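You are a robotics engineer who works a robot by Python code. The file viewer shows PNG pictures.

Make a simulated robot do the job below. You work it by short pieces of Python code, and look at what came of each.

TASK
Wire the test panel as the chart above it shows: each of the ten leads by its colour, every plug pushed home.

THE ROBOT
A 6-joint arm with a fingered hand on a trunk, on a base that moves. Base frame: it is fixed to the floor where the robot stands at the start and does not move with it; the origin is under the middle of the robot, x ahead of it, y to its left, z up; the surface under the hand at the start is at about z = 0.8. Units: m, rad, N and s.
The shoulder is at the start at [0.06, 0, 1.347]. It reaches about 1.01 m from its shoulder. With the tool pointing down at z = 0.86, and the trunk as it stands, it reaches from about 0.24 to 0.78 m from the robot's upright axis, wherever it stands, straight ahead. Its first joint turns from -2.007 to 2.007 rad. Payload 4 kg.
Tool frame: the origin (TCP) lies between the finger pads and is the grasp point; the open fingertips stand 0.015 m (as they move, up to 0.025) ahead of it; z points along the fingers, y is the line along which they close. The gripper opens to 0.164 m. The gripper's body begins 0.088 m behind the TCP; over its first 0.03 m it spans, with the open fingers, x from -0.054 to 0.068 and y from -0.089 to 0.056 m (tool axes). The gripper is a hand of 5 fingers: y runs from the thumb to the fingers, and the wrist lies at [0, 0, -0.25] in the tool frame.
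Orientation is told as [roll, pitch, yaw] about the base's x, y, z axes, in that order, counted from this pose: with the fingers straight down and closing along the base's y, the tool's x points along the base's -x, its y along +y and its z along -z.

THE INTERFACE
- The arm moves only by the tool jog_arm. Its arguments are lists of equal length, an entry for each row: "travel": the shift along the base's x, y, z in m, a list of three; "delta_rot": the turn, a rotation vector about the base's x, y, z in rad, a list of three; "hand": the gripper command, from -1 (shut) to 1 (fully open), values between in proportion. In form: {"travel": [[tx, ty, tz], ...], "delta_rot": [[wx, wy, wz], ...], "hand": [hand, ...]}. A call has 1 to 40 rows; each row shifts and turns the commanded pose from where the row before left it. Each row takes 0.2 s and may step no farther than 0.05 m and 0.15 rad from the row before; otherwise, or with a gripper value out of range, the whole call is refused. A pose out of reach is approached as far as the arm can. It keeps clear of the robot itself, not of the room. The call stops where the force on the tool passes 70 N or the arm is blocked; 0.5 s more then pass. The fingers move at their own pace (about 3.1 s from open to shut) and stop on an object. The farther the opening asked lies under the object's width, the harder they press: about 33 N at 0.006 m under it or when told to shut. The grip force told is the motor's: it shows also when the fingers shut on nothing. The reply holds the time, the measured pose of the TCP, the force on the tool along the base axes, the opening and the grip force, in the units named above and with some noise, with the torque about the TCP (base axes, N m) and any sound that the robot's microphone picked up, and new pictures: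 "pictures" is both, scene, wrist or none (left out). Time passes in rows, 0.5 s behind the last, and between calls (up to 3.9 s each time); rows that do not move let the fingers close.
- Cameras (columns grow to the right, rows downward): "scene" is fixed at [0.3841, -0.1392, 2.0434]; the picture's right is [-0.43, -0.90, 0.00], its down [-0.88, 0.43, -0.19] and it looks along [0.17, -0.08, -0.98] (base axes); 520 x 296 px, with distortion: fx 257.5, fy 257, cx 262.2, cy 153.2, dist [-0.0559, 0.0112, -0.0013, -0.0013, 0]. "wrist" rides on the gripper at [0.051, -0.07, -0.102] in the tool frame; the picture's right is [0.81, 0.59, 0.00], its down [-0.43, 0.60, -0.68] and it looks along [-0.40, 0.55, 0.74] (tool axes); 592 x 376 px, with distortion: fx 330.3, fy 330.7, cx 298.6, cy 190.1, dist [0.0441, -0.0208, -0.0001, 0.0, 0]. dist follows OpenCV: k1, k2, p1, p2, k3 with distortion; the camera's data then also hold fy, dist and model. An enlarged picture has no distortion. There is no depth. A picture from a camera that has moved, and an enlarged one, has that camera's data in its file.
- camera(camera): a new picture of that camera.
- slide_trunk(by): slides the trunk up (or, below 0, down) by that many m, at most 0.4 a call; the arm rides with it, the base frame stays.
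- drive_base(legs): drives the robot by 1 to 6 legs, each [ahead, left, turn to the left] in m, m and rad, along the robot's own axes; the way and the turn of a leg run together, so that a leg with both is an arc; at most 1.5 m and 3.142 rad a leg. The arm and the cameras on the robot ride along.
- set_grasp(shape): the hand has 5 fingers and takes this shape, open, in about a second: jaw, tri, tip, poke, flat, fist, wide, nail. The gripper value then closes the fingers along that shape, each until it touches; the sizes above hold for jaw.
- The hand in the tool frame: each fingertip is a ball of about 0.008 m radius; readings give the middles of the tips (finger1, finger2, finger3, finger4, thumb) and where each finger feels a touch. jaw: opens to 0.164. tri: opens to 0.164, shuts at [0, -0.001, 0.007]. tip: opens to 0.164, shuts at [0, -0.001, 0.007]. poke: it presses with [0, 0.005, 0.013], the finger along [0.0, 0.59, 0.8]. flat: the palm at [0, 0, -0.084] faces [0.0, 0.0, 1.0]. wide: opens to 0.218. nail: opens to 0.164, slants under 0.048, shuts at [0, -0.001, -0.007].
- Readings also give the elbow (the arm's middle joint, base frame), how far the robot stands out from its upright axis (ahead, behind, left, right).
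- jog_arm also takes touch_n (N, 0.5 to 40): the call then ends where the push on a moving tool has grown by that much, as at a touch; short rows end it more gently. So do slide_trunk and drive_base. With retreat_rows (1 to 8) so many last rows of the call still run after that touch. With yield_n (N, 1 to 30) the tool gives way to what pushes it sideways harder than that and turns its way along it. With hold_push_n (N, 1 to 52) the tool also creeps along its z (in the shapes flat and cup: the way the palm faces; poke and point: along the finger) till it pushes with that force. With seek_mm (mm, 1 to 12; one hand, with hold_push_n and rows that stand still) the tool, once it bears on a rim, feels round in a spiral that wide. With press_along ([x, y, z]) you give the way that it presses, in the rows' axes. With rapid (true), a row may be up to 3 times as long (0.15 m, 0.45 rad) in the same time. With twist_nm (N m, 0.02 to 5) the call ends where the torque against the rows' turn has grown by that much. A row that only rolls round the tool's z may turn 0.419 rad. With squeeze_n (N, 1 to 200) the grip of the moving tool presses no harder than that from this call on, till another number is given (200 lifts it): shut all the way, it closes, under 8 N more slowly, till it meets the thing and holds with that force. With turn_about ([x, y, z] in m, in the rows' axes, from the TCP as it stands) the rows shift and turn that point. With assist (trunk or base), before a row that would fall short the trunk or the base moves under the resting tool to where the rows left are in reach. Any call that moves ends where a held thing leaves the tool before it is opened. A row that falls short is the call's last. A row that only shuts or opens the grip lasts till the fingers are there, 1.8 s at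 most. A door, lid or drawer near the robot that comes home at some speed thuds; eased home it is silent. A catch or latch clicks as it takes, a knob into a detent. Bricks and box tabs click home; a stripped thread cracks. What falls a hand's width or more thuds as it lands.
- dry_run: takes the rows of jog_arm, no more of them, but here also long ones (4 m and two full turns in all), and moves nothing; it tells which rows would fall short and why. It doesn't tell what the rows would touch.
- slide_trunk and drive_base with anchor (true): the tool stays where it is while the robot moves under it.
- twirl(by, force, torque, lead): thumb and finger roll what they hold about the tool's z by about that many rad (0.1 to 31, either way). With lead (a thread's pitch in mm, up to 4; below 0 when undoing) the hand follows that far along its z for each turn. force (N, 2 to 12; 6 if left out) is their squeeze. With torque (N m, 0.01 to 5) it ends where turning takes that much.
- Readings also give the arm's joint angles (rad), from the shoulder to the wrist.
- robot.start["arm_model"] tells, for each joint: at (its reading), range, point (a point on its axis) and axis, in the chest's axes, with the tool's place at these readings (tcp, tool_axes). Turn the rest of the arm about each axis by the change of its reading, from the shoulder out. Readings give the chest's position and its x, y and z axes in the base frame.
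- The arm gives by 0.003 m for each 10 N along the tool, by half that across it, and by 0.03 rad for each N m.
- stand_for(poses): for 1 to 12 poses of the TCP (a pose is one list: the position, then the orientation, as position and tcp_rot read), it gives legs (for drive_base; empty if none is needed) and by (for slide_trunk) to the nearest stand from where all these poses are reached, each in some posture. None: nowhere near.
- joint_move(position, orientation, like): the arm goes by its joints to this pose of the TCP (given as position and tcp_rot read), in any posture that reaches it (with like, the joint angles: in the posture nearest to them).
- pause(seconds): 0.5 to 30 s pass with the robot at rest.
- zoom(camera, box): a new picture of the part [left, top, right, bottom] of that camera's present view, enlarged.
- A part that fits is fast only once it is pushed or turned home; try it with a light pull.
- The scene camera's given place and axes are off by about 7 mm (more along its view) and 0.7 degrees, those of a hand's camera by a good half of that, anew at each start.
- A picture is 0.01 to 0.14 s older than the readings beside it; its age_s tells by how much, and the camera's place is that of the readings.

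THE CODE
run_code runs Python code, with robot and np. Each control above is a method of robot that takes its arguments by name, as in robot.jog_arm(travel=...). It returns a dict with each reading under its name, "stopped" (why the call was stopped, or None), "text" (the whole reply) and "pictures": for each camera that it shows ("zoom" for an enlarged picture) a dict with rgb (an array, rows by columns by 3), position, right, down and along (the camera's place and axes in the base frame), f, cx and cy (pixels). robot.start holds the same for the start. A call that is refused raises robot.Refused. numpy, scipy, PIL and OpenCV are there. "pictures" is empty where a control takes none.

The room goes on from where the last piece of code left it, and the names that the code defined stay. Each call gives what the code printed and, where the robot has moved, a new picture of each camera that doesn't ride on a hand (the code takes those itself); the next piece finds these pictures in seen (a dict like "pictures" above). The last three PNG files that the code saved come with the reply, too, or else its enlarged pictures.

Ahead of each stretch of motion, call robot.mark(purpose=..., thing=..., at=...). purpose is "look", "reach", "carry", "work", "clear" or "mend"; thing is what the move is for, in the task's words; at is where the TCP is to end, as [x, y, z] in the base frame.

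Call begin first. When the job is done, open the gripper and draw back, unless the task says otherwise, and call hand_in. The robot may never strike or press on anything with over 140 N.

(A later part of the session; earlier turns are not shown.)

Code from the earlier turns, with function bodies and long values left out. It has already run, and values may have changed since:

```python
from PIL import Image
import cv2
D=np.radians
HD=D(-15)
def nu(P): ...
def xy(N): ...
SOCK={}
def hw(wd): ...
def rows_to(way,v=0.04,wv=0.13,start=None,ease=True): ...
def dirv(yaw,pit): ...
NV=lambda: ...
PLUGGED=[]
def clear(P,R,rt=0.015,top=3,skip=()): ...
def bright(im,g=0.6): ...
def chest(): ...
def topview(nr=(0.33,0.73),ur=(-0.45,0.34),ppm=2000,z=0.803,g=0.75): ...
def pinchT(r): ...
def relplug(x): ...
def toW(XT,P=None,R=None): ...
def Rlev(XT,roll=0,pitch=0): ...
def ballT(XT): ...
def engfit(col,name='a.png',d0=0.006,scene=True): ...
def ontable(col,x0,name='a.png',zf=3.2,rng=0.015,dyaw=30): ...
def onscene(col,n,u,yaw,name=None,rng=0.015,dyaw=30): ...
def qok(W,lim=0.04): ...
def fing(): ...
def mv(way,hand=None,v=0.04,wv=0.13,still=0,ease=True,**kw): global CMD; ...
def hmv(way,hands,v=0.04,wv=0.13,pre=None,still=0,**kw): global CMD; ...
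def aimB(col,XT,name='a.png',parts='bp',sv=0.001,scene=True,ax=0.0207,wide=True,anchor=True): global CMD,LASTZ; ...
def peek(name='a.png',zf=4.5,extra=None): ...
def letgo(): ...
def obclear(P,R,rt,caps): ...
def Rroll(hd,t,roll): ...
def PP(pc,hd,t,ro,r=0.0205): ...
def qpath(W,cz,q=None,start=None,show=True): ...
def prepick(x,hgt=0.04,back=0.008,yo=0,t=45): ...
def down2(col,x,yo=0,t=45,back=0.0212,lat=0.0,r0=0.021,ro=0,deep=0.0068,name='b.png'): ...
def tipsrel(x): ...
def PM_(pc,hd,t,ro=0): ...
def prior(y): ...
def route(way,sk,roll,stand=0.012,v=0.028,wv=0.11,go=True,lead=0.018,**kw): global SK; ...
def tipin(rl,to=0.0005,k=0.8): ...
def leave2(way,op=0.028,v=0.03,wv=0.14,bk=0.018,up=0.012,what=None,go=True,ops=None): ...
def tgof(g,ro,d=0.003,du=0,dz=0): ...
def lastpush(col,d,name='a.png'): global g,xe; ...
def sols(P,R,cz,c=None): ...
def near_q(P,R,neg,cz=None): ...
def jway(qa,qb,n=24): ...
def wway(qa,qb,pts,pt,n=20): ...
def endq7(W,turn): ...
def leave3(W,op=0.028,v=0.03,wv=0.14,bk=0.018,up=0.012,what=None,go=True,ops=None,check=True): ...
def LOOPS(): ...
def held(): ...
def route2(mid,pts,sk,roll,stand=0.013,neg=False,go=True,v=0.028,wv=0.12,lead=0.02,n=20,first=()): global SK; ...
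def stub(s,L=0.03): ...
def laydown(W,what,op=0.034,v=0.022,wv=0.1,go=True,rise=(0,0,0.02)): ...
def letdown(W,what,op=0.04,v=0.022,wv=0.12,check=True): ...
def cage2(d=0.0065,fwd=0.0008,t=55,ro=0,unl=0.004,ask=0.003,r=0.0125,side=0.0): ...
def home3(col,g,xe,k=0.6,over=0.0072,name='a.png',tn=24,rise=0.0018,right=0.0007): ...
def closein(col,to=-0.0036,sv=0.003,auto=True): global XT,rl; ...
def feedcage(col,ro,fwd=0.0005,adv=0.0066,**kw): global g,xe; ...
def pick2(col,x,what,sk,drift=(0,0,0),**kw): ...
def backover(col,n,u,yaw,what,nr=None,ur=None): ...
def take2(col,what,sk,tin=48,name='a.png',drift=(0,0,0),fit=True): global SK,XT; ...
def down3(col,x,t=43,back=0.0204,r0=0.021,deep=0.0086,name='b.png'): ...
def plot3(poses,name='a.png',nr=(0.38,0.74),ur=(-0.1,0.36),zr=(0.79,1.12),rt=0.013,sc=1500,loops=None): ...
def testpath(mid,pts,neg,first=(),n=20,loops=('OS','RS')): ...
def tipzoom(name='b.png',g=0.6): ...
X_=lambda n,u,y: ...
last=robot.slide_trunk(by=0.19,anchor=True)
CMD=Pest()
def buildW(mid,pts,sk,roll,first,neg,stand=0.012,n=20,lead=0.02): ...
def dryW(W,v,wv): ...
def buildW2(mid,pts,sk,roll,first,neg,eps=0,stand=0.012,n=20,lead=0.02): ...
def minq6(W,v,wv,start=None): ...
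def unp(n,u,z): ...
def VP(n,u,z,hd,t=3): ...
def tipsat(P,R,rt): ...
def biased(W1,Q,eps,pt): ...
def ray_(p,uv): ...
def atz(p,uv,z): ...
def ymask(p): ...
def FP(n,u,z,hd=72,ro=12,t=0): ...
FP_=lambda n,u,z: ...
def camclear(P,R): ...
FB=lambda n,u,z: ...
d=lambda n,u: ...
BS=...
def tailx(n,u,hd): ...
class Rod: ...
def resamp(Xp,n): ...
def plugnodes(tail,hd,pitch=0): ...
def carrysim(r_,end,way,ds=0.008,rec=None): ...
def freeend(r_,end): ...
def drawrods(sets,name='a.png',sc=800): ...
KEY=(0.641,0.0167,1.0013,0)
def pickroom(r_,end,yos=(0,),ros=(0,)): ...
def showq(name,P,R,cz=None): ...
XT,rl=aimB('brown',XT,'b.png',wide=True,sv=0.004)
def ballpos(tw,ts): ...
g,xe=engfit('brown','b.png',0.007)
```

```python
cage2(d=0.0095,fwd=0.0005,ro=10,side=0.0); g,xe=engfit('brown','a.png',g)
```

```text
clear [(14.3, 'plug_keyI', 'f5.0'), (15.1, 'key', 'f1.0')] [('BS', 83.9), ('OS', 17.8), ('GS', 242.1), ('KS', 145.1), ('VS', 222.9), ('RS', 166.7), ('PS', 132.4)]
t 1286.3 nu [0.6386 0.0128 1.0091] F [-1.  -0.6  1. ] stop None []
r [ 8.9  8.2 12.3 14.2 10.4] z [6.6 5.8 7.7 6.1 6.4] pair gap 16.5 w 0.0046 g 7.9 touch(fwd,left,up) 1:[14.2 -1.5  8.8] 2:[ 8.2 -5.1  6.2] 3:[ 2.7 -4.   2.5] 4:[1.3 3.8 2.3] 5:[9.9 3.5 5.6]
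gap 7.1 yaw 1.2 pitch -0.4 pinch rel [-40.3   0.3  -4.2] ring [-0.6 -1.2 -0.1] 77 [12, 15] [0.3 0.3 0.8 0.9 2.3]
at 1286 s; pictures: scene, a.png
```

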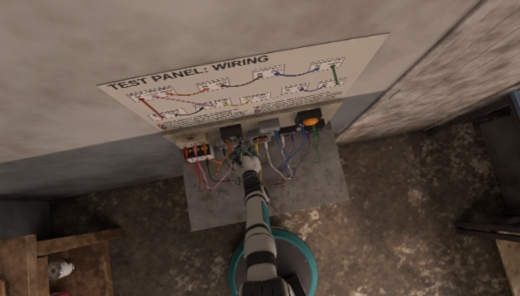

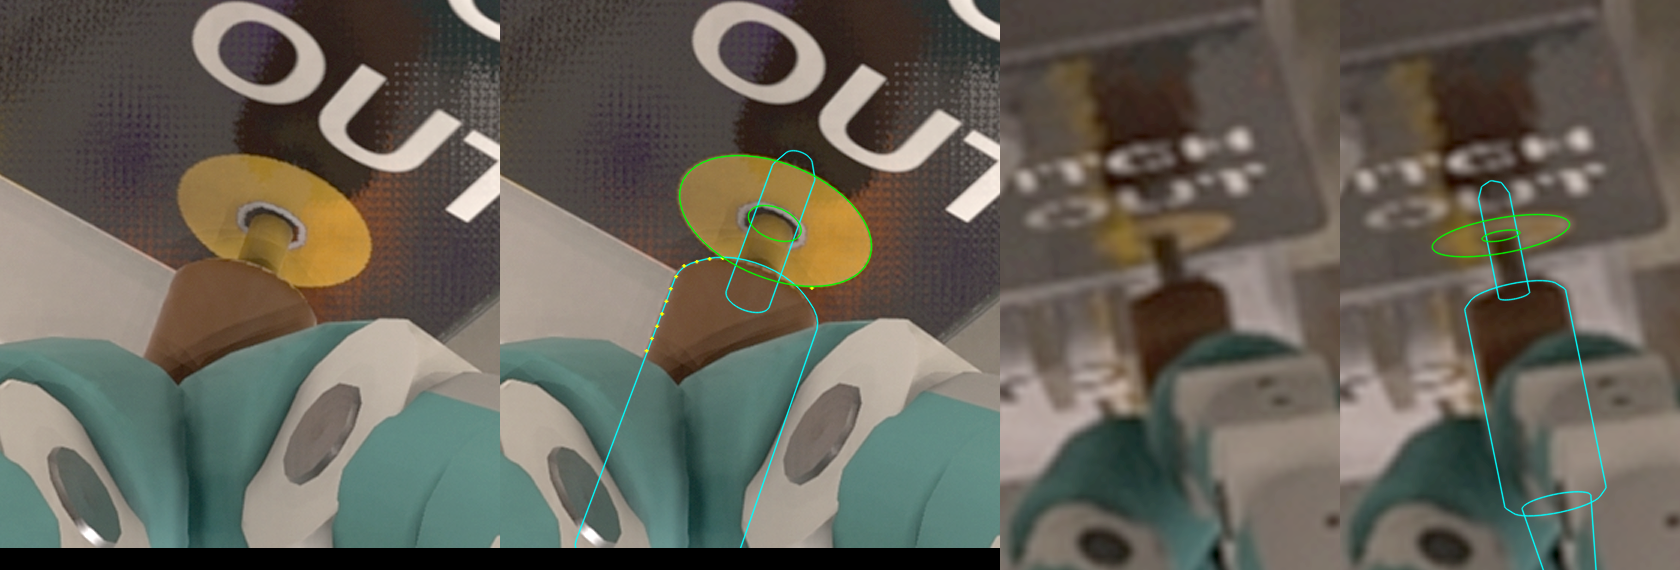

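```python
print(clear(CMD[0]+NV()*0.011,CMD[1],0.012,3),camclear(CMD[0]+NV()*0.014,CMD[1]))
sn,g,xe=home3('brown',g,xe,over=0.0078); print(sn,g,PLUGGED[-2:])
```

```text
[(7.8, 'key', 'f1.0'), (11.5, 'keyk', 'f5.1'), (17.0, 'plug_keyI', 'f5.1')] [(54.1, 'keyk'), (70.1, 'key')]
t 1288.0 nu [0.6472 0.0132 1.0108] err [-6.3  0.9  0.2] F [-10.    0.9   3.6] stop None ['heard: snap']
r [ 7.3  8.9 13.5 14.   8.4] z [6.5 5.5 6.5 7.5 6.2] pair gap 17.6 w 0.0042 g 7.7 touch(fwd,left,up) 1:[12.4 -0.7  8. ] 2:[ 8.3 -5.4  6.5] 3:[ 2.5 -3.8  2.5] 4:[0.8 4.2 2.2] 5:[8.7 3.7 6.8]
t 1288.6 nu [0.6462 0.0131 1.0103] err [ 1.3  0.8 -0.6] F [ 1.8 -0.5  1.3] stop None []
r [ 7.3  7.8 13.5 13.6  9. ] z [6.5 5.9 6.5 6.7 5.8] pair gap 17.8 w 0.0039 g 8.8 touch(fwd,left,up) 2:[ 9.8 -4.5  6.8] 3:[ 2.6 -3.2  2.1] 4:[1.2 3.9 2. ] 5:[8.5 3.9 6.7]
gap -2.2 yaw 0.7 pitch 0.9 pinch rel [-33.1   0.   -3. ] ring [-0.1 -1.2  0.2] 57 [14, 13] [0.2 0.2 0.5 1.3 2.7]
True -0.0022129676097033166 ['regI', 'keyO']
at 1289 s; pictures: scene, a.png
```

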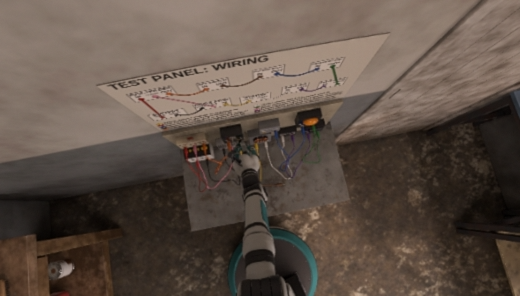

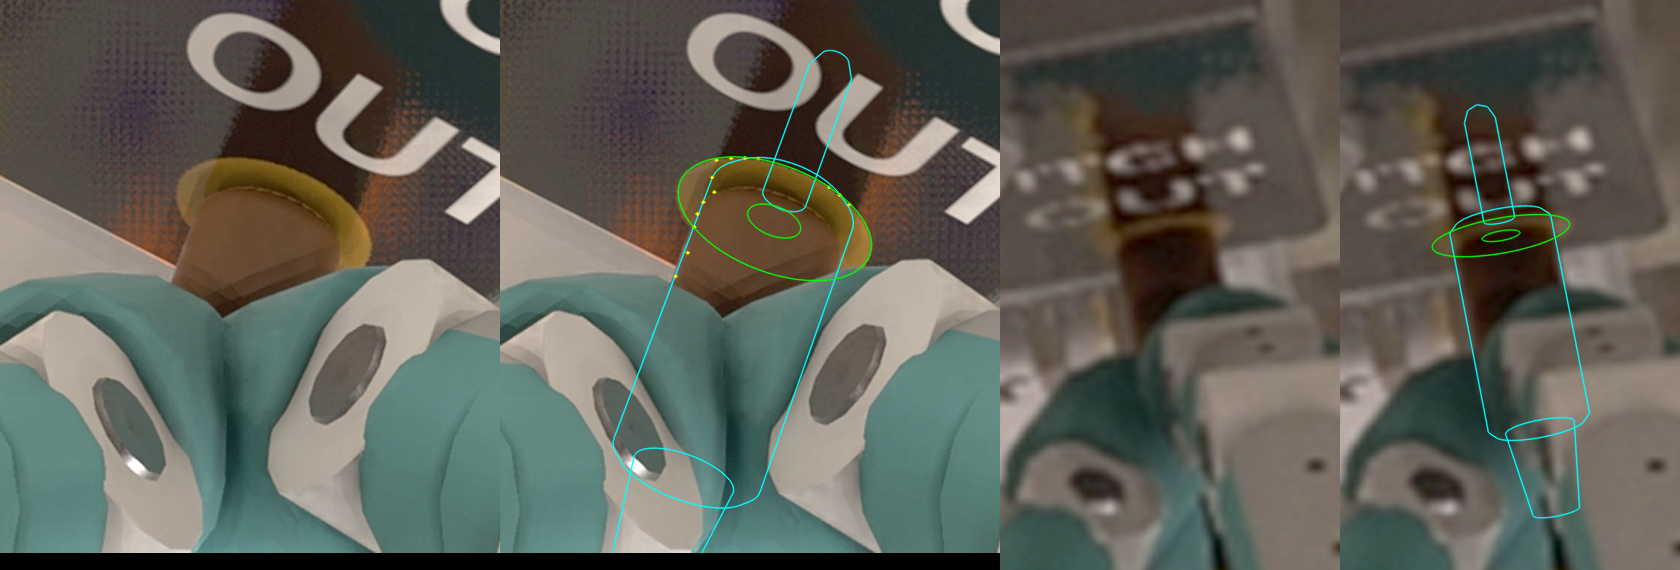

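```python
im=topview(ur=(-0.35,0.25),ppm=2200); Image.fromarray(im).save('a.png')
w=robot.camera(camera='wrist')['pictures']['wrist']; Image.fromarray(cv2.resize(bright(w['rgb'],0.8),None,fx=2,fy=2,interpolation=cv2.INTER_CUBIC)).save('b.png')
```

```text
at 1289 s; pictures: a.png, b.png
```

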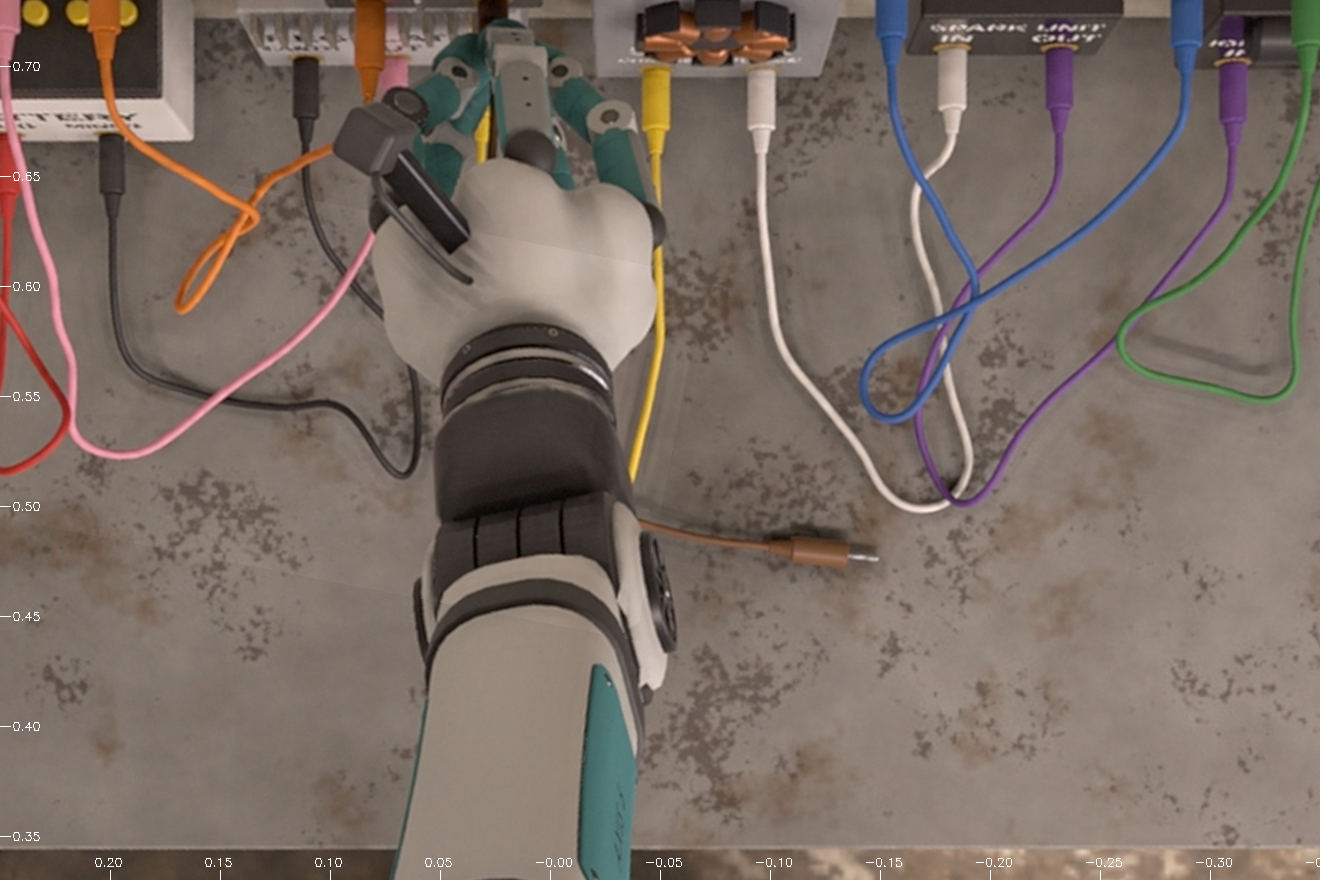

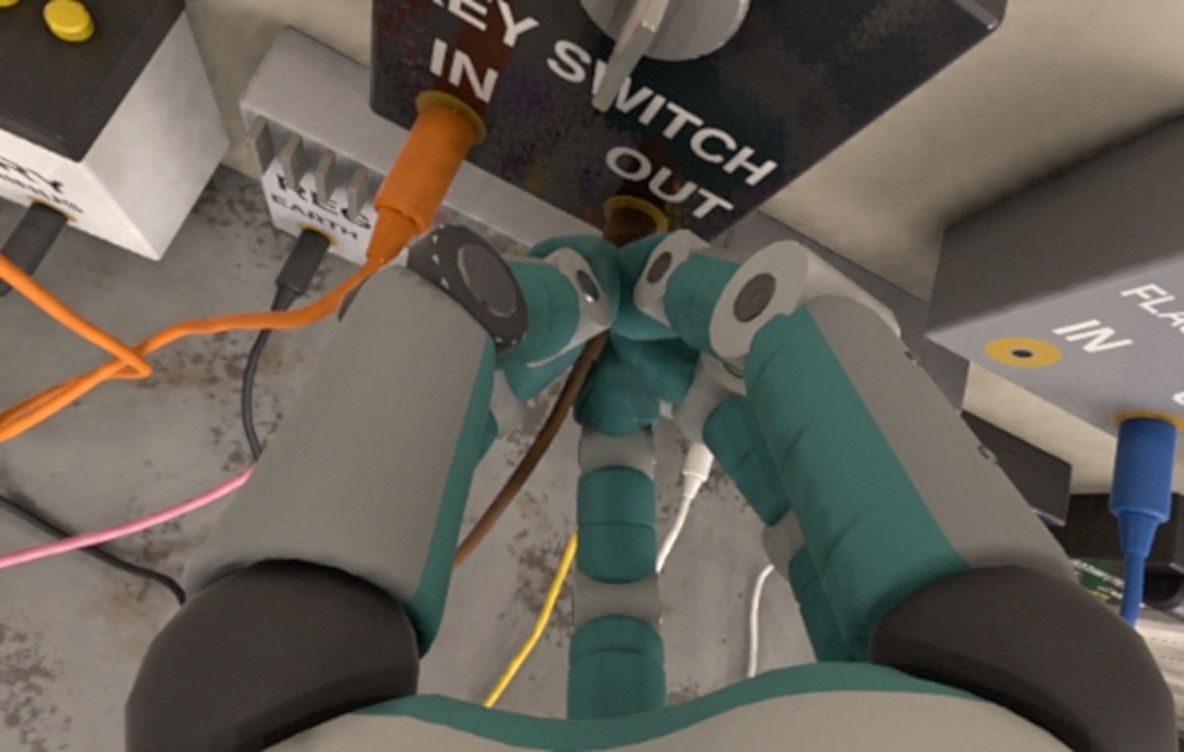

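```python
b1,_=onscene('brown',.478,-.121,-94,None,rng=0.006,dyaw=12)
tl=nu(b1[:3]-dirv(b1[3],0)*0.0225); hd1=np.degrees(b1[3]-HD)
Xg=[tuple(tl[:2])+(.8065,),(.487,-.06,.803),(.495,-.02,.806),(.515,.025,.825),(.545,.04,.875),(.575,.03,.94),(.61,.02,.99),KEY[:3]]
Xc,L_=resamp(Xg,27); Xn=np.vstack([plugnodes(Xc[0],hd1)[:3],Xc,plugnodes(Xc[-1],0)[:3][::-1]]); r_=Rod(Xn,0.085,0.5,0.3,0.385); fx={i:Xn[i] for i in (0,1,2,3,29,30,31,32)}
for k in range(6): r_.step(fx,50)
print(L_,np.round(r_.x[3:-3:2],3).tolist())
NS=[(xy(p),0.002) for p in resamp(r_.x[3:-3],120)[0]]
P,R=prepick(b1,0,0,0,43); showq('pick',P,R); print(obclear(P,R,0.021,NS[12:]),[(k,obclear(P,R,0.021,S)) for k,S in LOOPS().items()])
W=[PP((.575,.012,1.04),0,50,6),PP((.50,-.04,1.0),-28,44,0),PP((.465,-.085,.92),-72,43,0),prepick(b1,0.045,0.004,0,43)]
ps=rows_to(W,0.015,0.1,start=CMD)[2]; print([obclear(P,R,0.022,NS[12:-25]) for P,R in ps[::3]]); print(qok(W)); qpath(W,chest()[2])
```

```text
brown nu [ 0.4789 -0.122   0.8066] yaw -96.3 [76] 0.21 [0.1 0.1 0.4 0.4 1.6]
0.36140397769026333 [[0.481, -0.1, 0.806], [0.485, -0.07, 0.804], [0.49, -0.041, 0.802], [0.498, -0.013, 0.802], [0.509, 0.014, 0.806], [0.523, 0.037, 0.818], [0.538, 0.052, 0.838], [0.551, 0.059, 0.864], [0.563, 0.057, 0.891], [0.572, 0.05, 0.918], [0.582, 0.041, 0.944], [0.596, 0.031, 0.969], [0.615, 0.022, 0.989], [0.641, 0.017, 1.001]]
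pick                               [0.16 1.03 1.71] pos [-1.03  0.9  -1.76] neg [ 2.12 -0.9   1.38]
(15.8, 'f4.1') [('BS', (26.6, 'f5.2')), ('OS', (59.2, 'wrist')), ('GS', (132.2, 'f5.1')), ('KS', (91.5, 'palm')), ('VS', (45.6, 'f5.0')), ('RS', (118.1, 'wrist')), ('PS', (86.2, 'wrist'))]
[(41.6, 'f4.1'), (62.8, 'f4.1'), (77.4, 'f4.0'), (84.1, 'f4.0'), (99.2, 'f5.1'), (100.2, 'f5.1'), (105.1, 'f5.2'), (83.4, 'f4.1'), (48.3, 'f4.1')]
True
    [ 0.31  0.34  0.    2.24 -0.35 -0.32  2.26] min|q6| 0.32
    [ 0.19  0.33  0.    2.34  1.06 -0.43  1.28] min|q6| 0.31
    [ 0.12  0.64  0.    2.11  1.81 -0.76  1.31] min|q6| 0.46
    [ 0.16  0.93  0.    1.77  2.16 -0.93  1.32] min|q6| 0.78
at 1289 s; pictures: 4543_zoom.png
```

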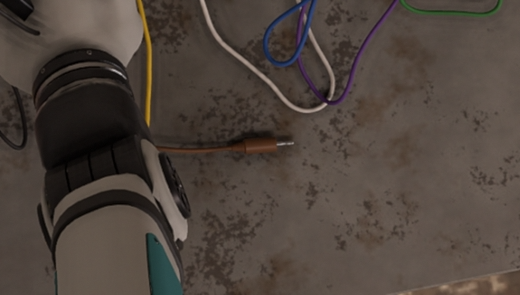

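```python
W=[PP((.575,.012,1.04),0,50,6),PP((.50,-.04,1.0),-28,44,0),PP((.468,-.088,.90),-80,43,0)]
pre=letgo(); P1=CMD[0]+np.sum([p[0] for p in pre],0)
print([clear(CMD[0]+np.sum([p[0] for p in pre[:k]],0),CMD[1],rt,2,skip=('plug_keyO',)) for k,rt in ((1,0.019),(2,0.022),(3,0.023))])
leave3(W,op=0.028,v=0.028,wv=0.14,what='brown lead, second plug',go=False)
```

```text
[[(9.5, 'key', 'f1.0'), (11.5, 'keyk', 'f5.1')], [(11.0, 'keyk', 'f5.1'), (11.8, 'key', 'f1.0')], [(11.9, 'keyk', 'f5.0'), (18.2, 'key', 'f1.0')]]
clear (15.3, 'keyk', 'f5.0') [('BS', (67.7, 'f5.0')), ('OS', (49.5, 'f4.0')), ('GS', (157.7, 'f1.0')), ('KS', (135.9, 'f4.2')), ('VS', (121.5, 'f4.0')), ('RS', (184.5, 'f4.2')), ('PS', (149.5, 'f4.2'))]
at 1289 s; pictures: none, as the robot has not moved
```

```python
leave3(W,op=0.028,v=0.028,wv=0.14,what='brown lead, second plug')
im=topview(ur=(-0.35,0.25),ppm=2200); Image.fromarray(im).save('a.png')
w=robot.camera(camera='wrist')['pictures']['wrist']; Image.fromarray(cv2.resize(bright(w['rgb'],0.8),None,fx=2,fy=2,interpolation=cv2.INTER_CUBIC)).save('b.png')
```

```text
clear (15.3, 'keyk', 'f5.0') [('BS', (67.7, 'f5.0')), ('OS', (49.5, 'f4.0')), ('GS', (157.7, 'f1.0')), ('KS', (135.9, 'f4.2')), ('VS', (121.5, 'f4.0')), ('RS', (184.5, 'f4.2')), ('PS', (149.5, 'f4.2'))]
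t 1292.5 nu [ 0.4675 -0.0939  0.9151] err [-1.7  1.3 -1.3] F [-0.1 -0.1  0.2] stop None [] q [0.12, 0.717, 0.0, 2.023, 1.929, -0.817, 1.325]
at 1292 s; pictures: scene, a.png, b.png
```

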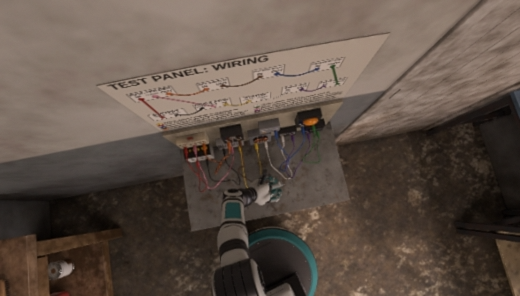

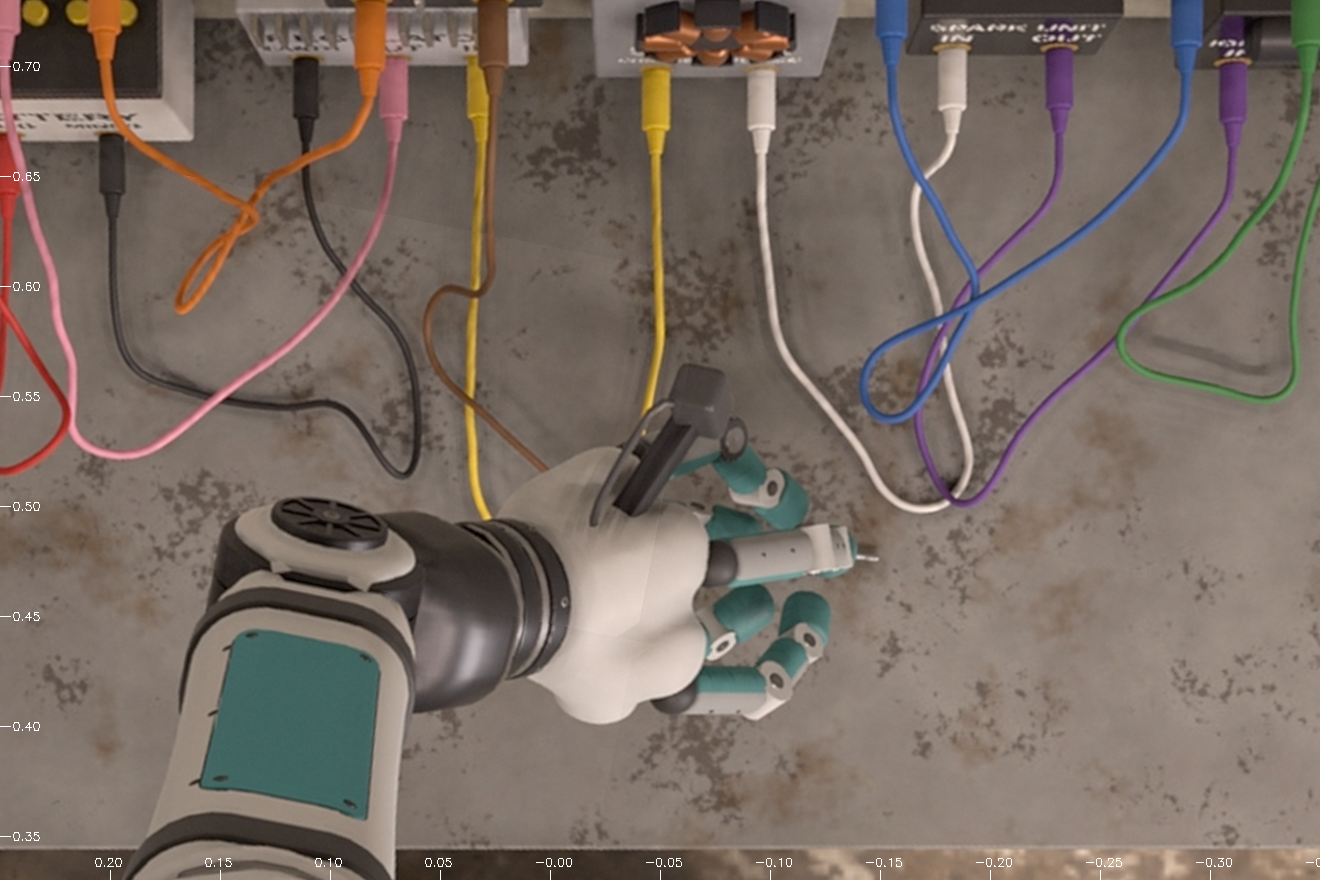

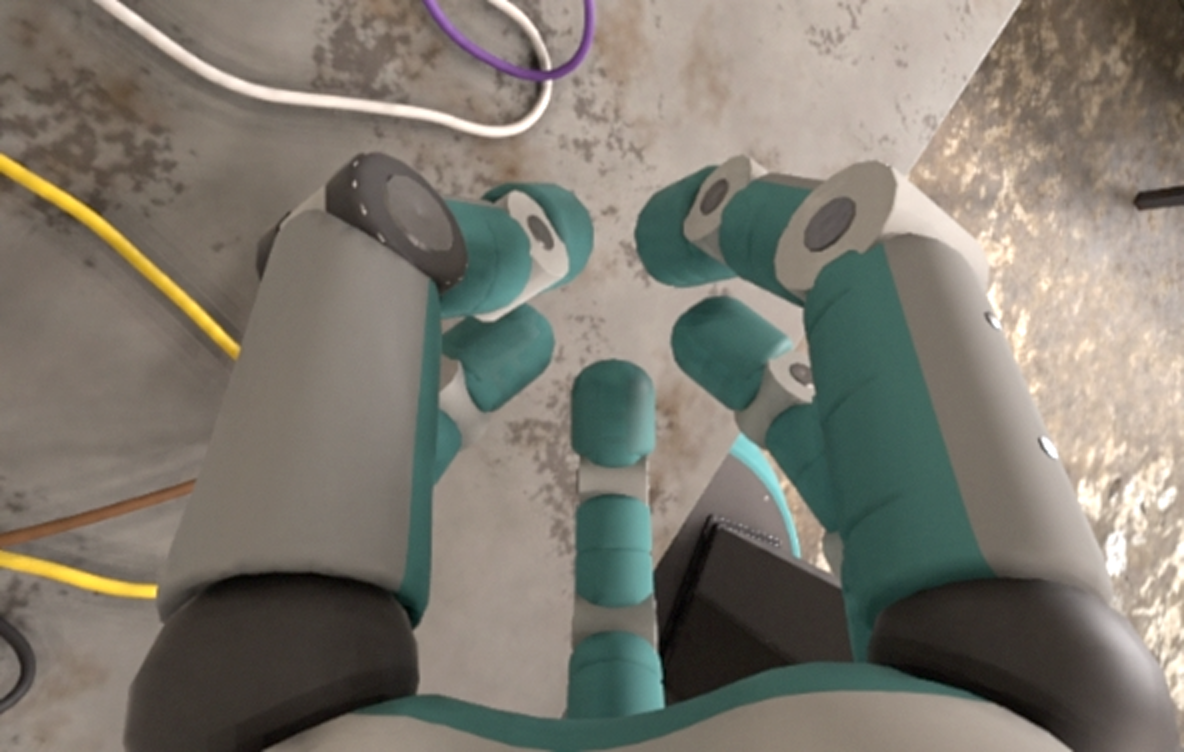

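```python
END=prepick(b1,0.022,0.003,0,43); robot.mark(purpose='reach',thing='brown lead, second plug',at=prepick(b1,0,0,0,43)[0].tolist())
hmv([END],[hw(0.028)],v=0.022,wv=0.1,still=1)
x,_=ontable('brown',b1,'a.png',zf=2.4,rng=0.006,dyaw=10)
```

```text
t 1294.0 nu [ 0.4806 -0.1069  0.8467] err [-0.  -0.9  0.9] F [ 0.2 -0.4  0.1] stop None [] q [0.157, 0.97, 0.0, 1.751, 2.129, -0.911, 1.363]
brown nu [ 0.4756 -0.1223  0.8065] d [-3.3 -0.3 -0.1] yaw -92.5 pitch -1.1 [1] 0.0 [ 5.   0.4  0.4 17.2  1.7]
at 1294 s; pictures: scene, a.png
```

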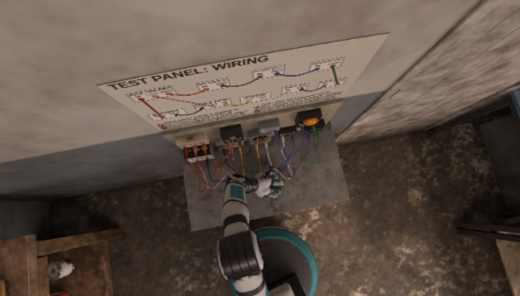

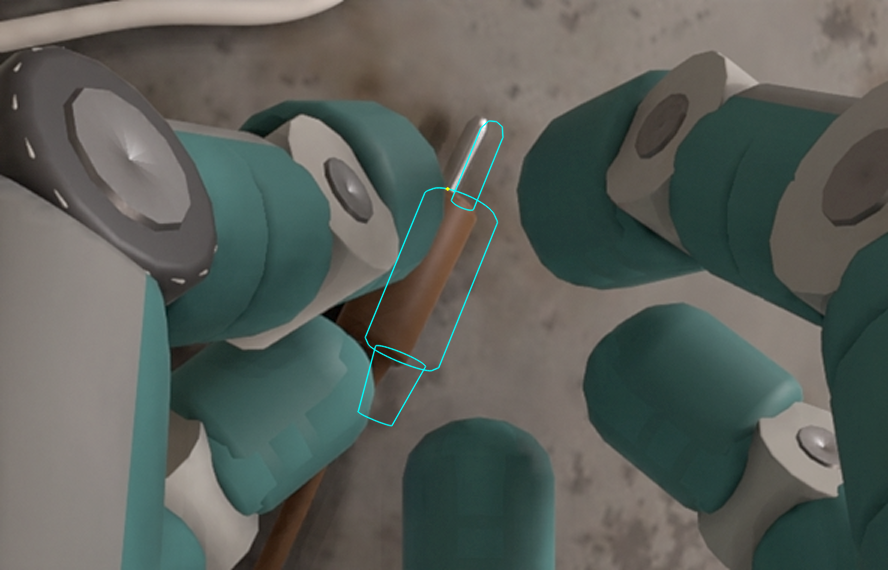

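```python
x,_=ontable('brown',b1,'a.png',zf=2.4,rng=0)
```

```text
brown nu [ 0.4798 -0.1218  0.8065] d [ 0.9  0.2 -0.1] yaw -97.0 pitch -1.3 [30] 0.13 [0.2 0.1 0.4 0.6 1.6]
at 1294 s; pictures: a.png
```

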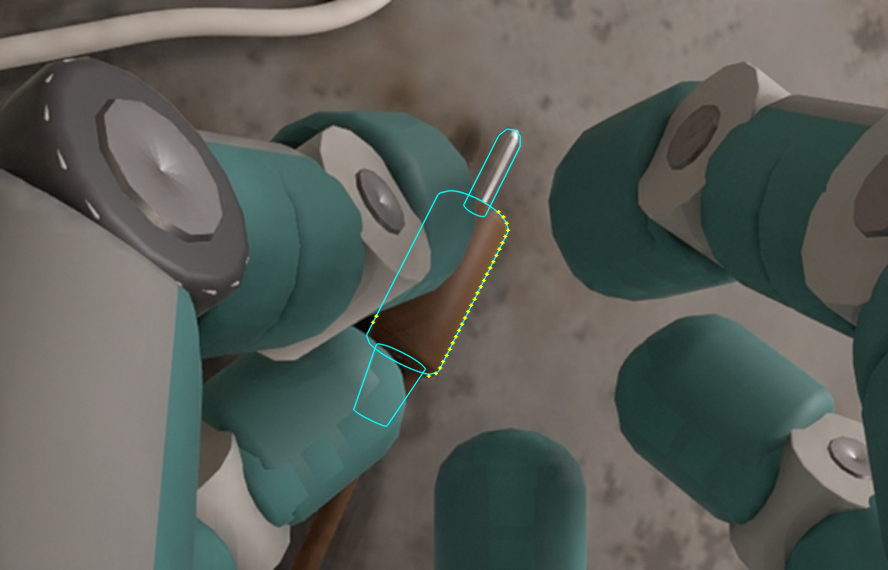

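```python
b1=x.copy()
ok,x2=down2('brown',b1,t=43,back=0.0207,deep=0.0086)
if not ok:
    x2,_=ontable('brown',b1,'b.png',zf=2.4,rng=0); rp=relplug(x2); print('rel',rp); ok=last['contact_force'][2]>4.5 and abs(rp[1])<2.2 and -22.3<rp[0]<-17.8 and rp[2]<6
tipsrel(x2); t=last['touch']
if ok and last['contact_force'][2]>8 and t[2] is not None and t[3] is not None: print(take2('brown','brown lead, second plug','flaI',drift=(-0.002,0.002,0)))
else: print('not closed')
```

```text
t 1296.1 nu [ 0.4819 -0.1073  0.8208] F [-1.2  3.  13.1] stop None []
r [21.1 20.9 17.8 17.5 21.6] z [6.7 7.5 4.8 5.2 7.8] pair gap 24.4 w 0.0259 g 0.2 touch(fwd,left,up) 3:[ -1.7 -10.9  -8.3] 4:[-2.  11.6 -8.8]
brown nu [ 0.4792 -0.1221  0.8066] d [-0.6 -0.2  0.1] yaw -96.9 pitch -1.7 [41] 0.16 [0.2 0.1 0.4 0.6 1.5]
rel [-20.8   0.5   1.9] Fz 13.1
1 [ 4.3  0.7 23.8] z 830.2
2 [ -6.  -19.1  12.4] z 819.1
3 [-20.8 -11.7   1.5] z 808.7
4 [-20.9  12.7   1. ] z 808.1
5 [-5.5 21.7 12.6] z 819.3
t 1297.2 nu [ 0.4827 -0.1078  0.8169] F [0.3 2.3 7.3] stop None []
r [ 8.4 12.5  9.6  9.8 13.1] z [4.3 6.2 4.6 4.8 6. ] pair gap 14.6 w 0.0097 g 8.1 touch(fwd,left,up) 3:[ 2.5 -6.6 -1.1]
t 1298.9 nu [ 0.4791 -0.1079  0.8355] F [ 0.4  0.2 -1.2] stop None []
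r [ 8.4 12.7  9.6 10.3 12.1] z [4.3 7.2 4.6 5.1 5.1] pair gap 14.5 w 0.0088 g 8.0 touch(fwd,left,up) 3:[ 3.1 -6.5 -1.3] 4:[ 2.6  5.4 -0.7]
held: yaw -97.4 pitch -4.8 pinch [-20.    0.1   0.2] [39, 48] 0.74 [0.3 0.2 0.7 0.4 0.9] [-1.1  0.8 -0.2]
in-hand pitch 48.1
True
at 1299 s; pictures: scene, b.png, a.png
```

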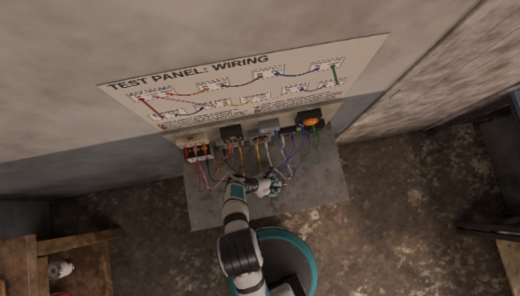

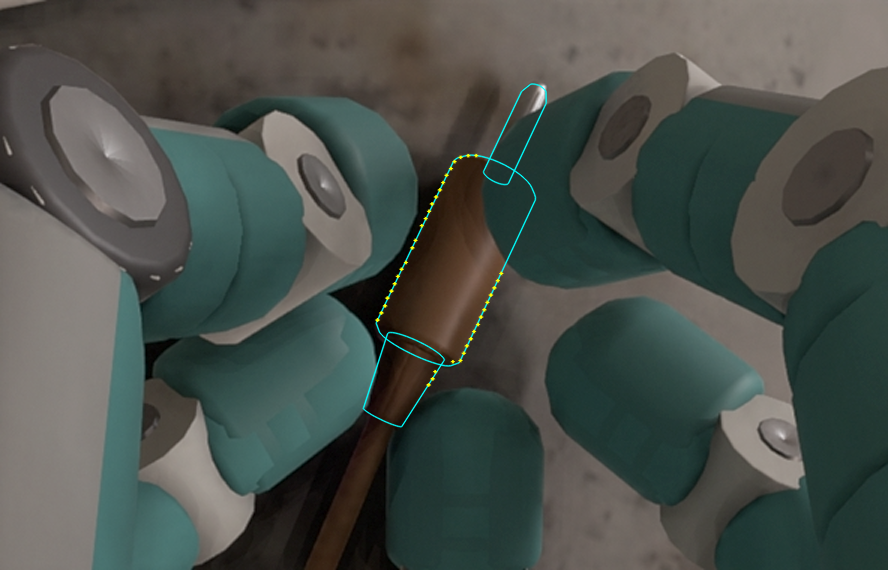

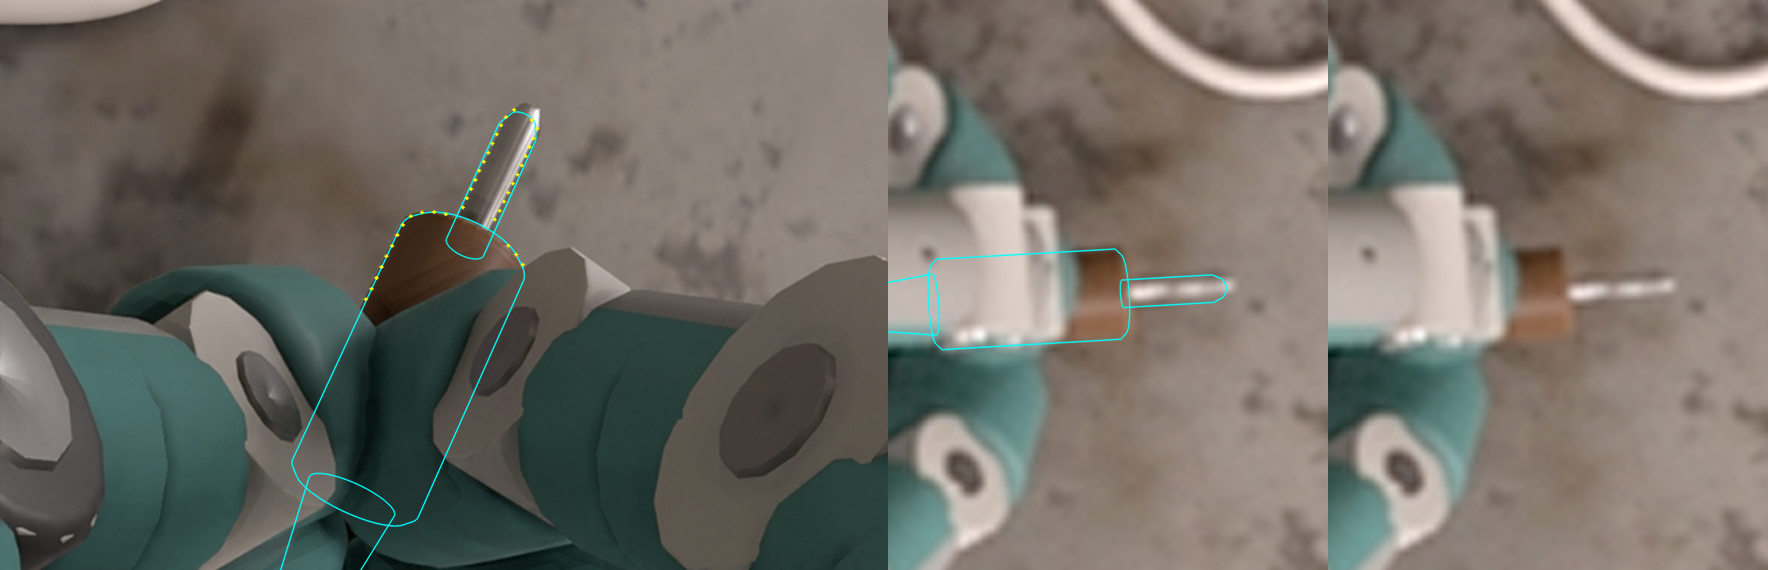

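```python
SK='flaI'
for ro in (-30,-25,-20,-15,-10,0,10):
    Ri=Rlev(XT,D(ro)); tg=SOCK[SK]-NV()*0.012-Ri@ballT(XT); Rc=Rroll(0,55,ro); Pc=SOCK[SK]+xy([-0.040,0.005*np.sin(D(ro)),-0.005])-Rc@pinchT(0.0125)
    print(ro,np.round(near_q(tg,Ri,True)[4:],2),np.round(near_q(tg+NV()*0.02,Ri,True)[4:],2),np.round(near_q(Pc,Rc,True)[4:],2),clear(tg+NV()*0.019,Ri,0.012,2),obclear(tg+NV()*0.019,Ri,0.012,BS),'| cage',clear(Pc+NV()*0.008,Rc,0.019,2),obclear(Pc+NV()*0.008,Rc,0.019,BS),camclear(Pc+NV()*0.01,Rc)[0])
```

```text
-30 [ 0.71 -0.48  0.8 ] [ 0.75 -0.46  0.75] [ 0.44 -0.59  1.04] [(14.1, 'fla', 'f1.1'), (21.1, 'plug_flaO', 'f3.0')] (19.9, 'f3.1') | cage [(6.2, 'fla', 'f1.0'), (13.7, 'plug_flaO', 'f3.0')] (10.1, 'f3.1') (31.3, 'keyk')
-25 [ 0.61 -0.41  0.94] [ 0.65 -0.39  0.89] [ 0.34 -0.54  1.18] [(14.1, 'fla', 'f1.1'), (20.8, 'plug_flaO', 'f3.0')] (18.8, 'f3.1') | cage [(6.2, 'fla', 'f1.0'), (13.8, 'plug_flaO', 'f3.0')] (9.4, 'f3.1') (37.8, 'keyk')
-20 [ 0.46 -0.35  1.12] [ 0.51 -0.32  1.07] [ 0.22 -0.49  1.34] [(14.1, 'fla', 'f1.1'), (20.6, 'plug_flaO', 'f3.0')] (17.8, 'f3.1') | cage [(6.2, 'fla', 'f1.0'), (14.1, 'plug_flaO', 'f3.0')] (9.0, 'f3.1') (45.9, 'keyk')
-15 [ 0.24 -0.3   1.36] [ 0.29 -0.27  1.32] [ 0.07 -0.46  1.52] [(14.1, 'fla', 'f1.1'), (18.6, 'plug_flaO', 'f2.0')] (17.0, 'f3.1') | cage [(6.2, 'fla', 'f1.0'), (14.4, 'plug_flaO', 'f3.0')] (8.8, 'f3.1') (54.9, 'keyk')
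-10 [-0.04 -0.26  1.68] [-0.02 -0.23  1.67] [-0.09 -0.44  1.73] [(14.1, 'fla', 'f1.1'), (15.8, 'plug_flaO', 'f2.1')] (16.3, 'f3.1') | cage [(6.2, 'fla', 'f1.0'), (12.4, 'plug_flaO', 'f2.0')] (9.0, 'f3.1') (64.5, 'keyk')
0 [-0.66 -0.28  2.37] [-0.71 -0.26  2.43] [-0.44 -0.44  2.16] [(9.6, 'plug_flaO', 'f2.1'), (14.1, 'fla', 'f1.1')] (14.3, 'f2.1') | cage [(6.2, 'fla', 'f1.0'), (6.7, 'plug_flaO', 'f2.0')] (9.0, 'f3.1') (77.2, 'key')
10 [-1.06 -0.38  2.84] [-1.11 -0.36  2.9 ] [-0.74 -0.49  2.54] [(3.5, 'plug_flaO', 'f2.1'), (14.1, 'fla', 'f1.1')] (8.1, 'f2.1') | cage [(-0.3, 'plug_flaO', 'f2.1'), (6.2, 'fla', 'f1.0')] (4.5, 'f2.1') (87.6, 'fla')
at 1299 s; pictures: none, as the robot has not moved
```

```python
way=[((.478,-.10,.885),-88,46,0),((.487,-.096,.97),-52,48,-6),((.535,-.089,1.013),-16,48,-16)]
route(way,'flaI',-20,stand=0.012,go=False)
Ri=Rlev(XT,D(-20)); tg=SOCK['flaI']-NV()*0.012-Ri@ballT(XT); W=[PM_(*w) for w in way]+[(tg-NV()*0.018,Ri),(tg,Ri)]
r2=Rod(r_.x,0.085,0.5,0.5,0.385); out=[]; rec=[]
for i,(P,R) in enumerate(rows_to(W,0.008,0.06,start=CMD)[2]):
    xw=toW(XT,P,R); tl=nu(xw[:3]-dirv(*xw[3:5])*0.0225); f_=dict(zip((0,1,2,3),plugnodes(tl,np.degrees(xw[3]-HD),np.degrees(xw[4])))); f_.update({j:Xn[j] for j in (29,30,31,32)}); r2.step(f_,16)
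    if i%5==0: out.append(obclear(P,R,0.012,[(xy(p),0.002) for p in resamp(r2.x[3:-3],120)[0][15:]])); rec.append(r2.x.copy())
print(out,r2.x[:,2].min()); drawrods([('last',rec+[r2.x])],sc=1000)
```

```text
clear (23.9, 'plug_flaO', 'f2.0') blue (23.5, 'f3.1') orange (67.2, 'wrist') in [(16.6, 'fla', 'f1.1'), (20.7, 'plug_flaO', 'f2.0')]
    [ 0.12  0.85  0.    1.88  2.02 -0.92  1.35] min|q6| 0.91
    [ 0.14  0.53  0.    2.22  1.5  -0.74  1.2 ] min|q6| 0.74
    [ 0.27  0.39  0.    2.29  0.86 -0.51  1.07] min|q6| 0.51
    [ 0.35  0.5   0.    2.11  0.42 -0.37  1.16] min|q6| 0.37
    [ 0.35  0.53  0.    2.05  0.46 -0.35  1.12] min|q6| 0.35
[(15.9, 'f4.1'), (18.6, 'f4.1'), (19.4, 'f4.1'), (19.2, 'f4.1'), (18.5, 'f4.1'), (17.8, 'f4.1'), (17.4, 'f4.1'), (18.2, 'f4.1'), (19.0, 'f4.1')] 0.8877200710474442
at 1299 s; pictures: a.png
```

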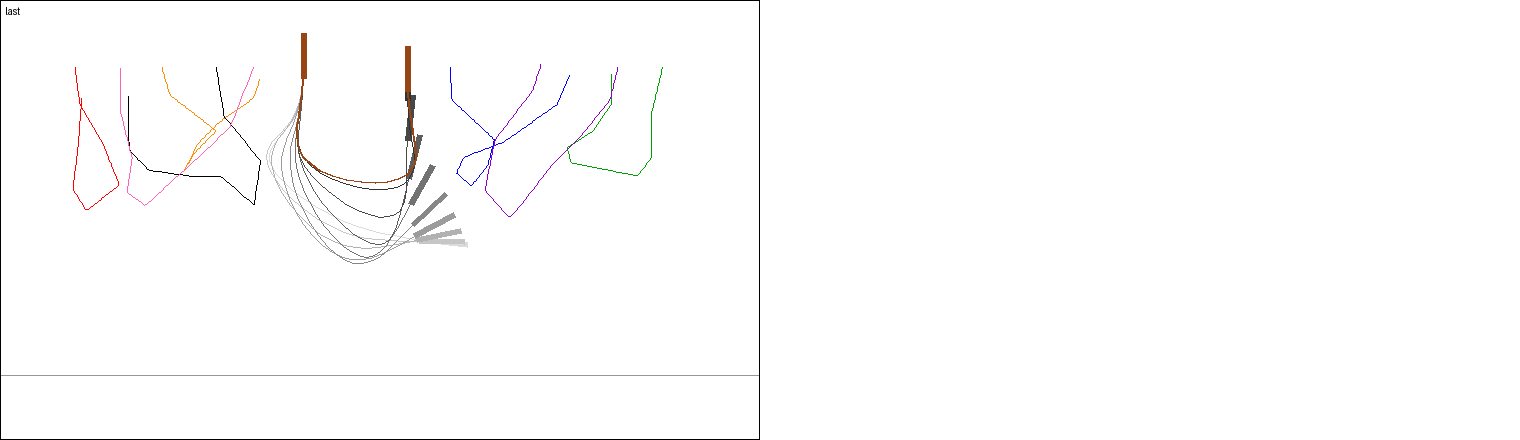

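```python
robot.mark(purpose='carry',thing='brown lead, second plug',at=tg.tolist())
ok=route(way,'flaI',-20,stand=0.012,v=0.022,wv=0.1); print(ok)
if not last['stopped']: XT,rl=aimB('brown',XT,sv=0.003); print(rl)
```

```text
clear (23.9, 'plug_flaO', 'f2.0') blue (23.5, 'f3.1') orange (67.2, 'wrist') in [(16.6, 'fla', 'f1.1'), (20.7, 'plug_flaO', 'f2.0')]
t 1304.4 nu [ 0.6315 -0.0832  1.0226] err [-0.2  1.5 -1.7] F [ 0.   0.6 -0.1] stop None []
r [ 7.7  8.5 12.9 12.3  8.3] z [ 7.7 10.6  6.1  6.5  8.2] pair gap 15.2 w 0.0 g 8.2 touch(fwd,left,up) 4:[ 5.4  4.  -1.9]
True
cands [(np.float64(26.5), [-8.4, 14.2]), (np.float64(26.0), [-8.7, 13.7]), (np.float64(25.8), [-8.5, 13.9]), (np.float64(25.8), [-8.5, 13.9]), (np.float64(0.0), [-3.7, 7.8])]
ring [-0.8 -2.4  1.5] 96 scene [-0.   0.2 -0. ] 0.93 | ball rel [-11.3  -7.7  -0.4] yaw -11.0 pitch 11.3 pinch [-22.2   1.1   4.4] [32, 47] 0.19 [0.1 0.3 0.4 0.6 1. ] sh [ 0.1 -0.1  0. ]
[-0.0113 -0.0077 -0.0004]
at 1304 s; pictures: scene, a.png
```

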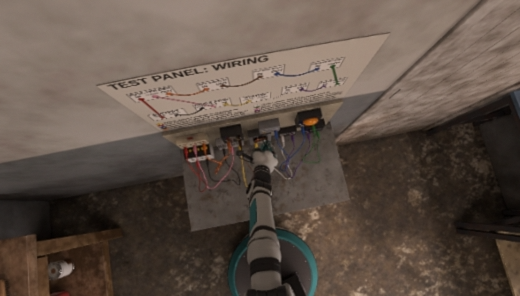

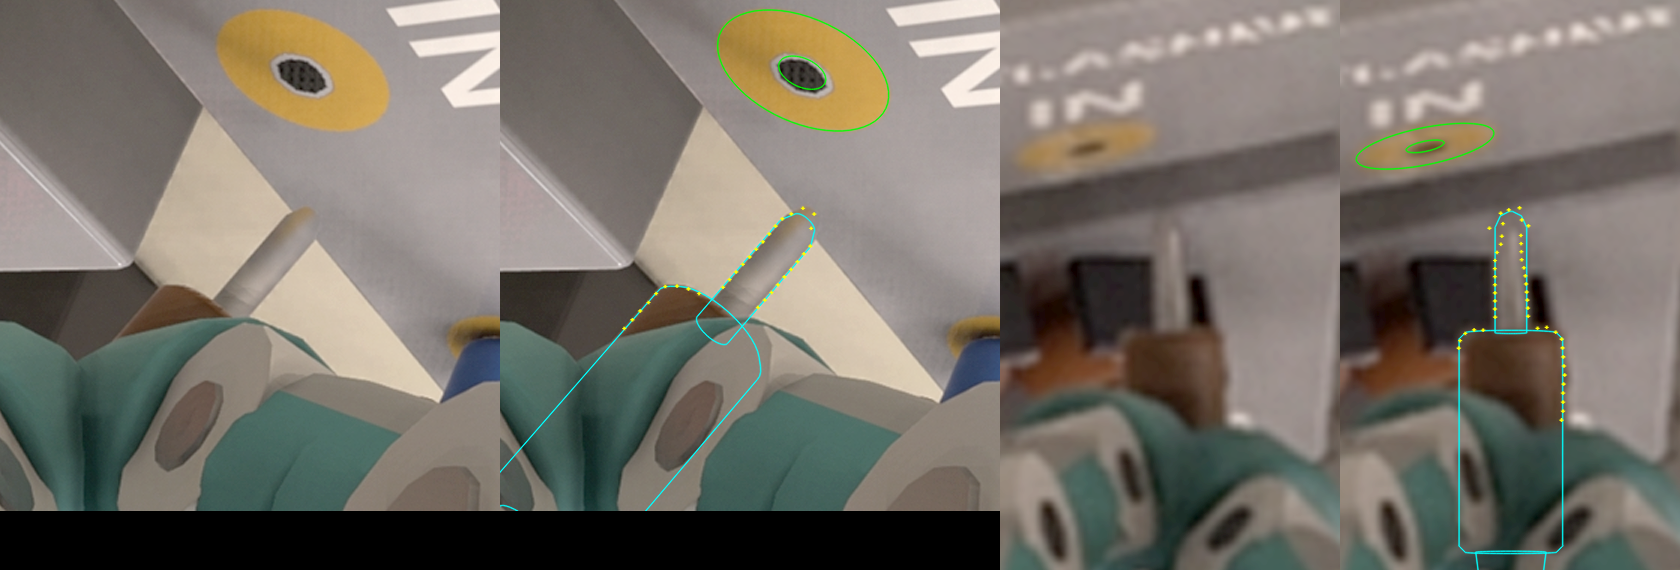

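```python
robot.mark(purpose='work',thing='brown plug into FLASHER IN',at=(CMD[0]+NV()*0.026).tolist())
mv([(CMD[0]+xy([0.0073,0.0077,0.0002]),CMD[1])],v=0.003,ease=False,still=1); fing(); XT,rl=aimB('brown',XT,'b.png',wide=True,sv=0.004); print(rl); tipzoom('a.png');
```

```text
t 1305.6 nu [ 0.6378 -0.0755  1.0233] err [-1.9 -1.6  0.9] F [ 0.8  0.4 -0.1] stop None []
r [ 7.7  8.5 12.9 12.3  8.3] z [ 7.7 10.6  6.1  6.5  8.2] pair gap 15.2 w 0.0 g 8.2 touch(fwd,left,up) 4:[ 5.8  4.3 -0.9]
cands [(np.float64(24.7), [-8.3, 14.0]), (np.float64(24.5), [-9.1, 13.5]), (np.float64(24.4), [-8.3, 14.5]), (np.float64(23.6), [-8.7, 13.6]), (np.float64(20.5), [29.0, 45.6])]
ring [-0.5 -0.5  0.1] 86 scene [-0.   0.1 -0. ] 0.92 | ball rel [-4.1  0.   0.5] yaw -9.6 pitch 13.4 pinch [-22.2   2.    5.6] [29, 49] 0.29 [0.1 0.3 0.4 0.6 1. ] sh [ 0.1 -0.1  0. ]
[-0.0041  0.      0.0005]
at 1306 s; pictures: scene, b.png, a.png
```

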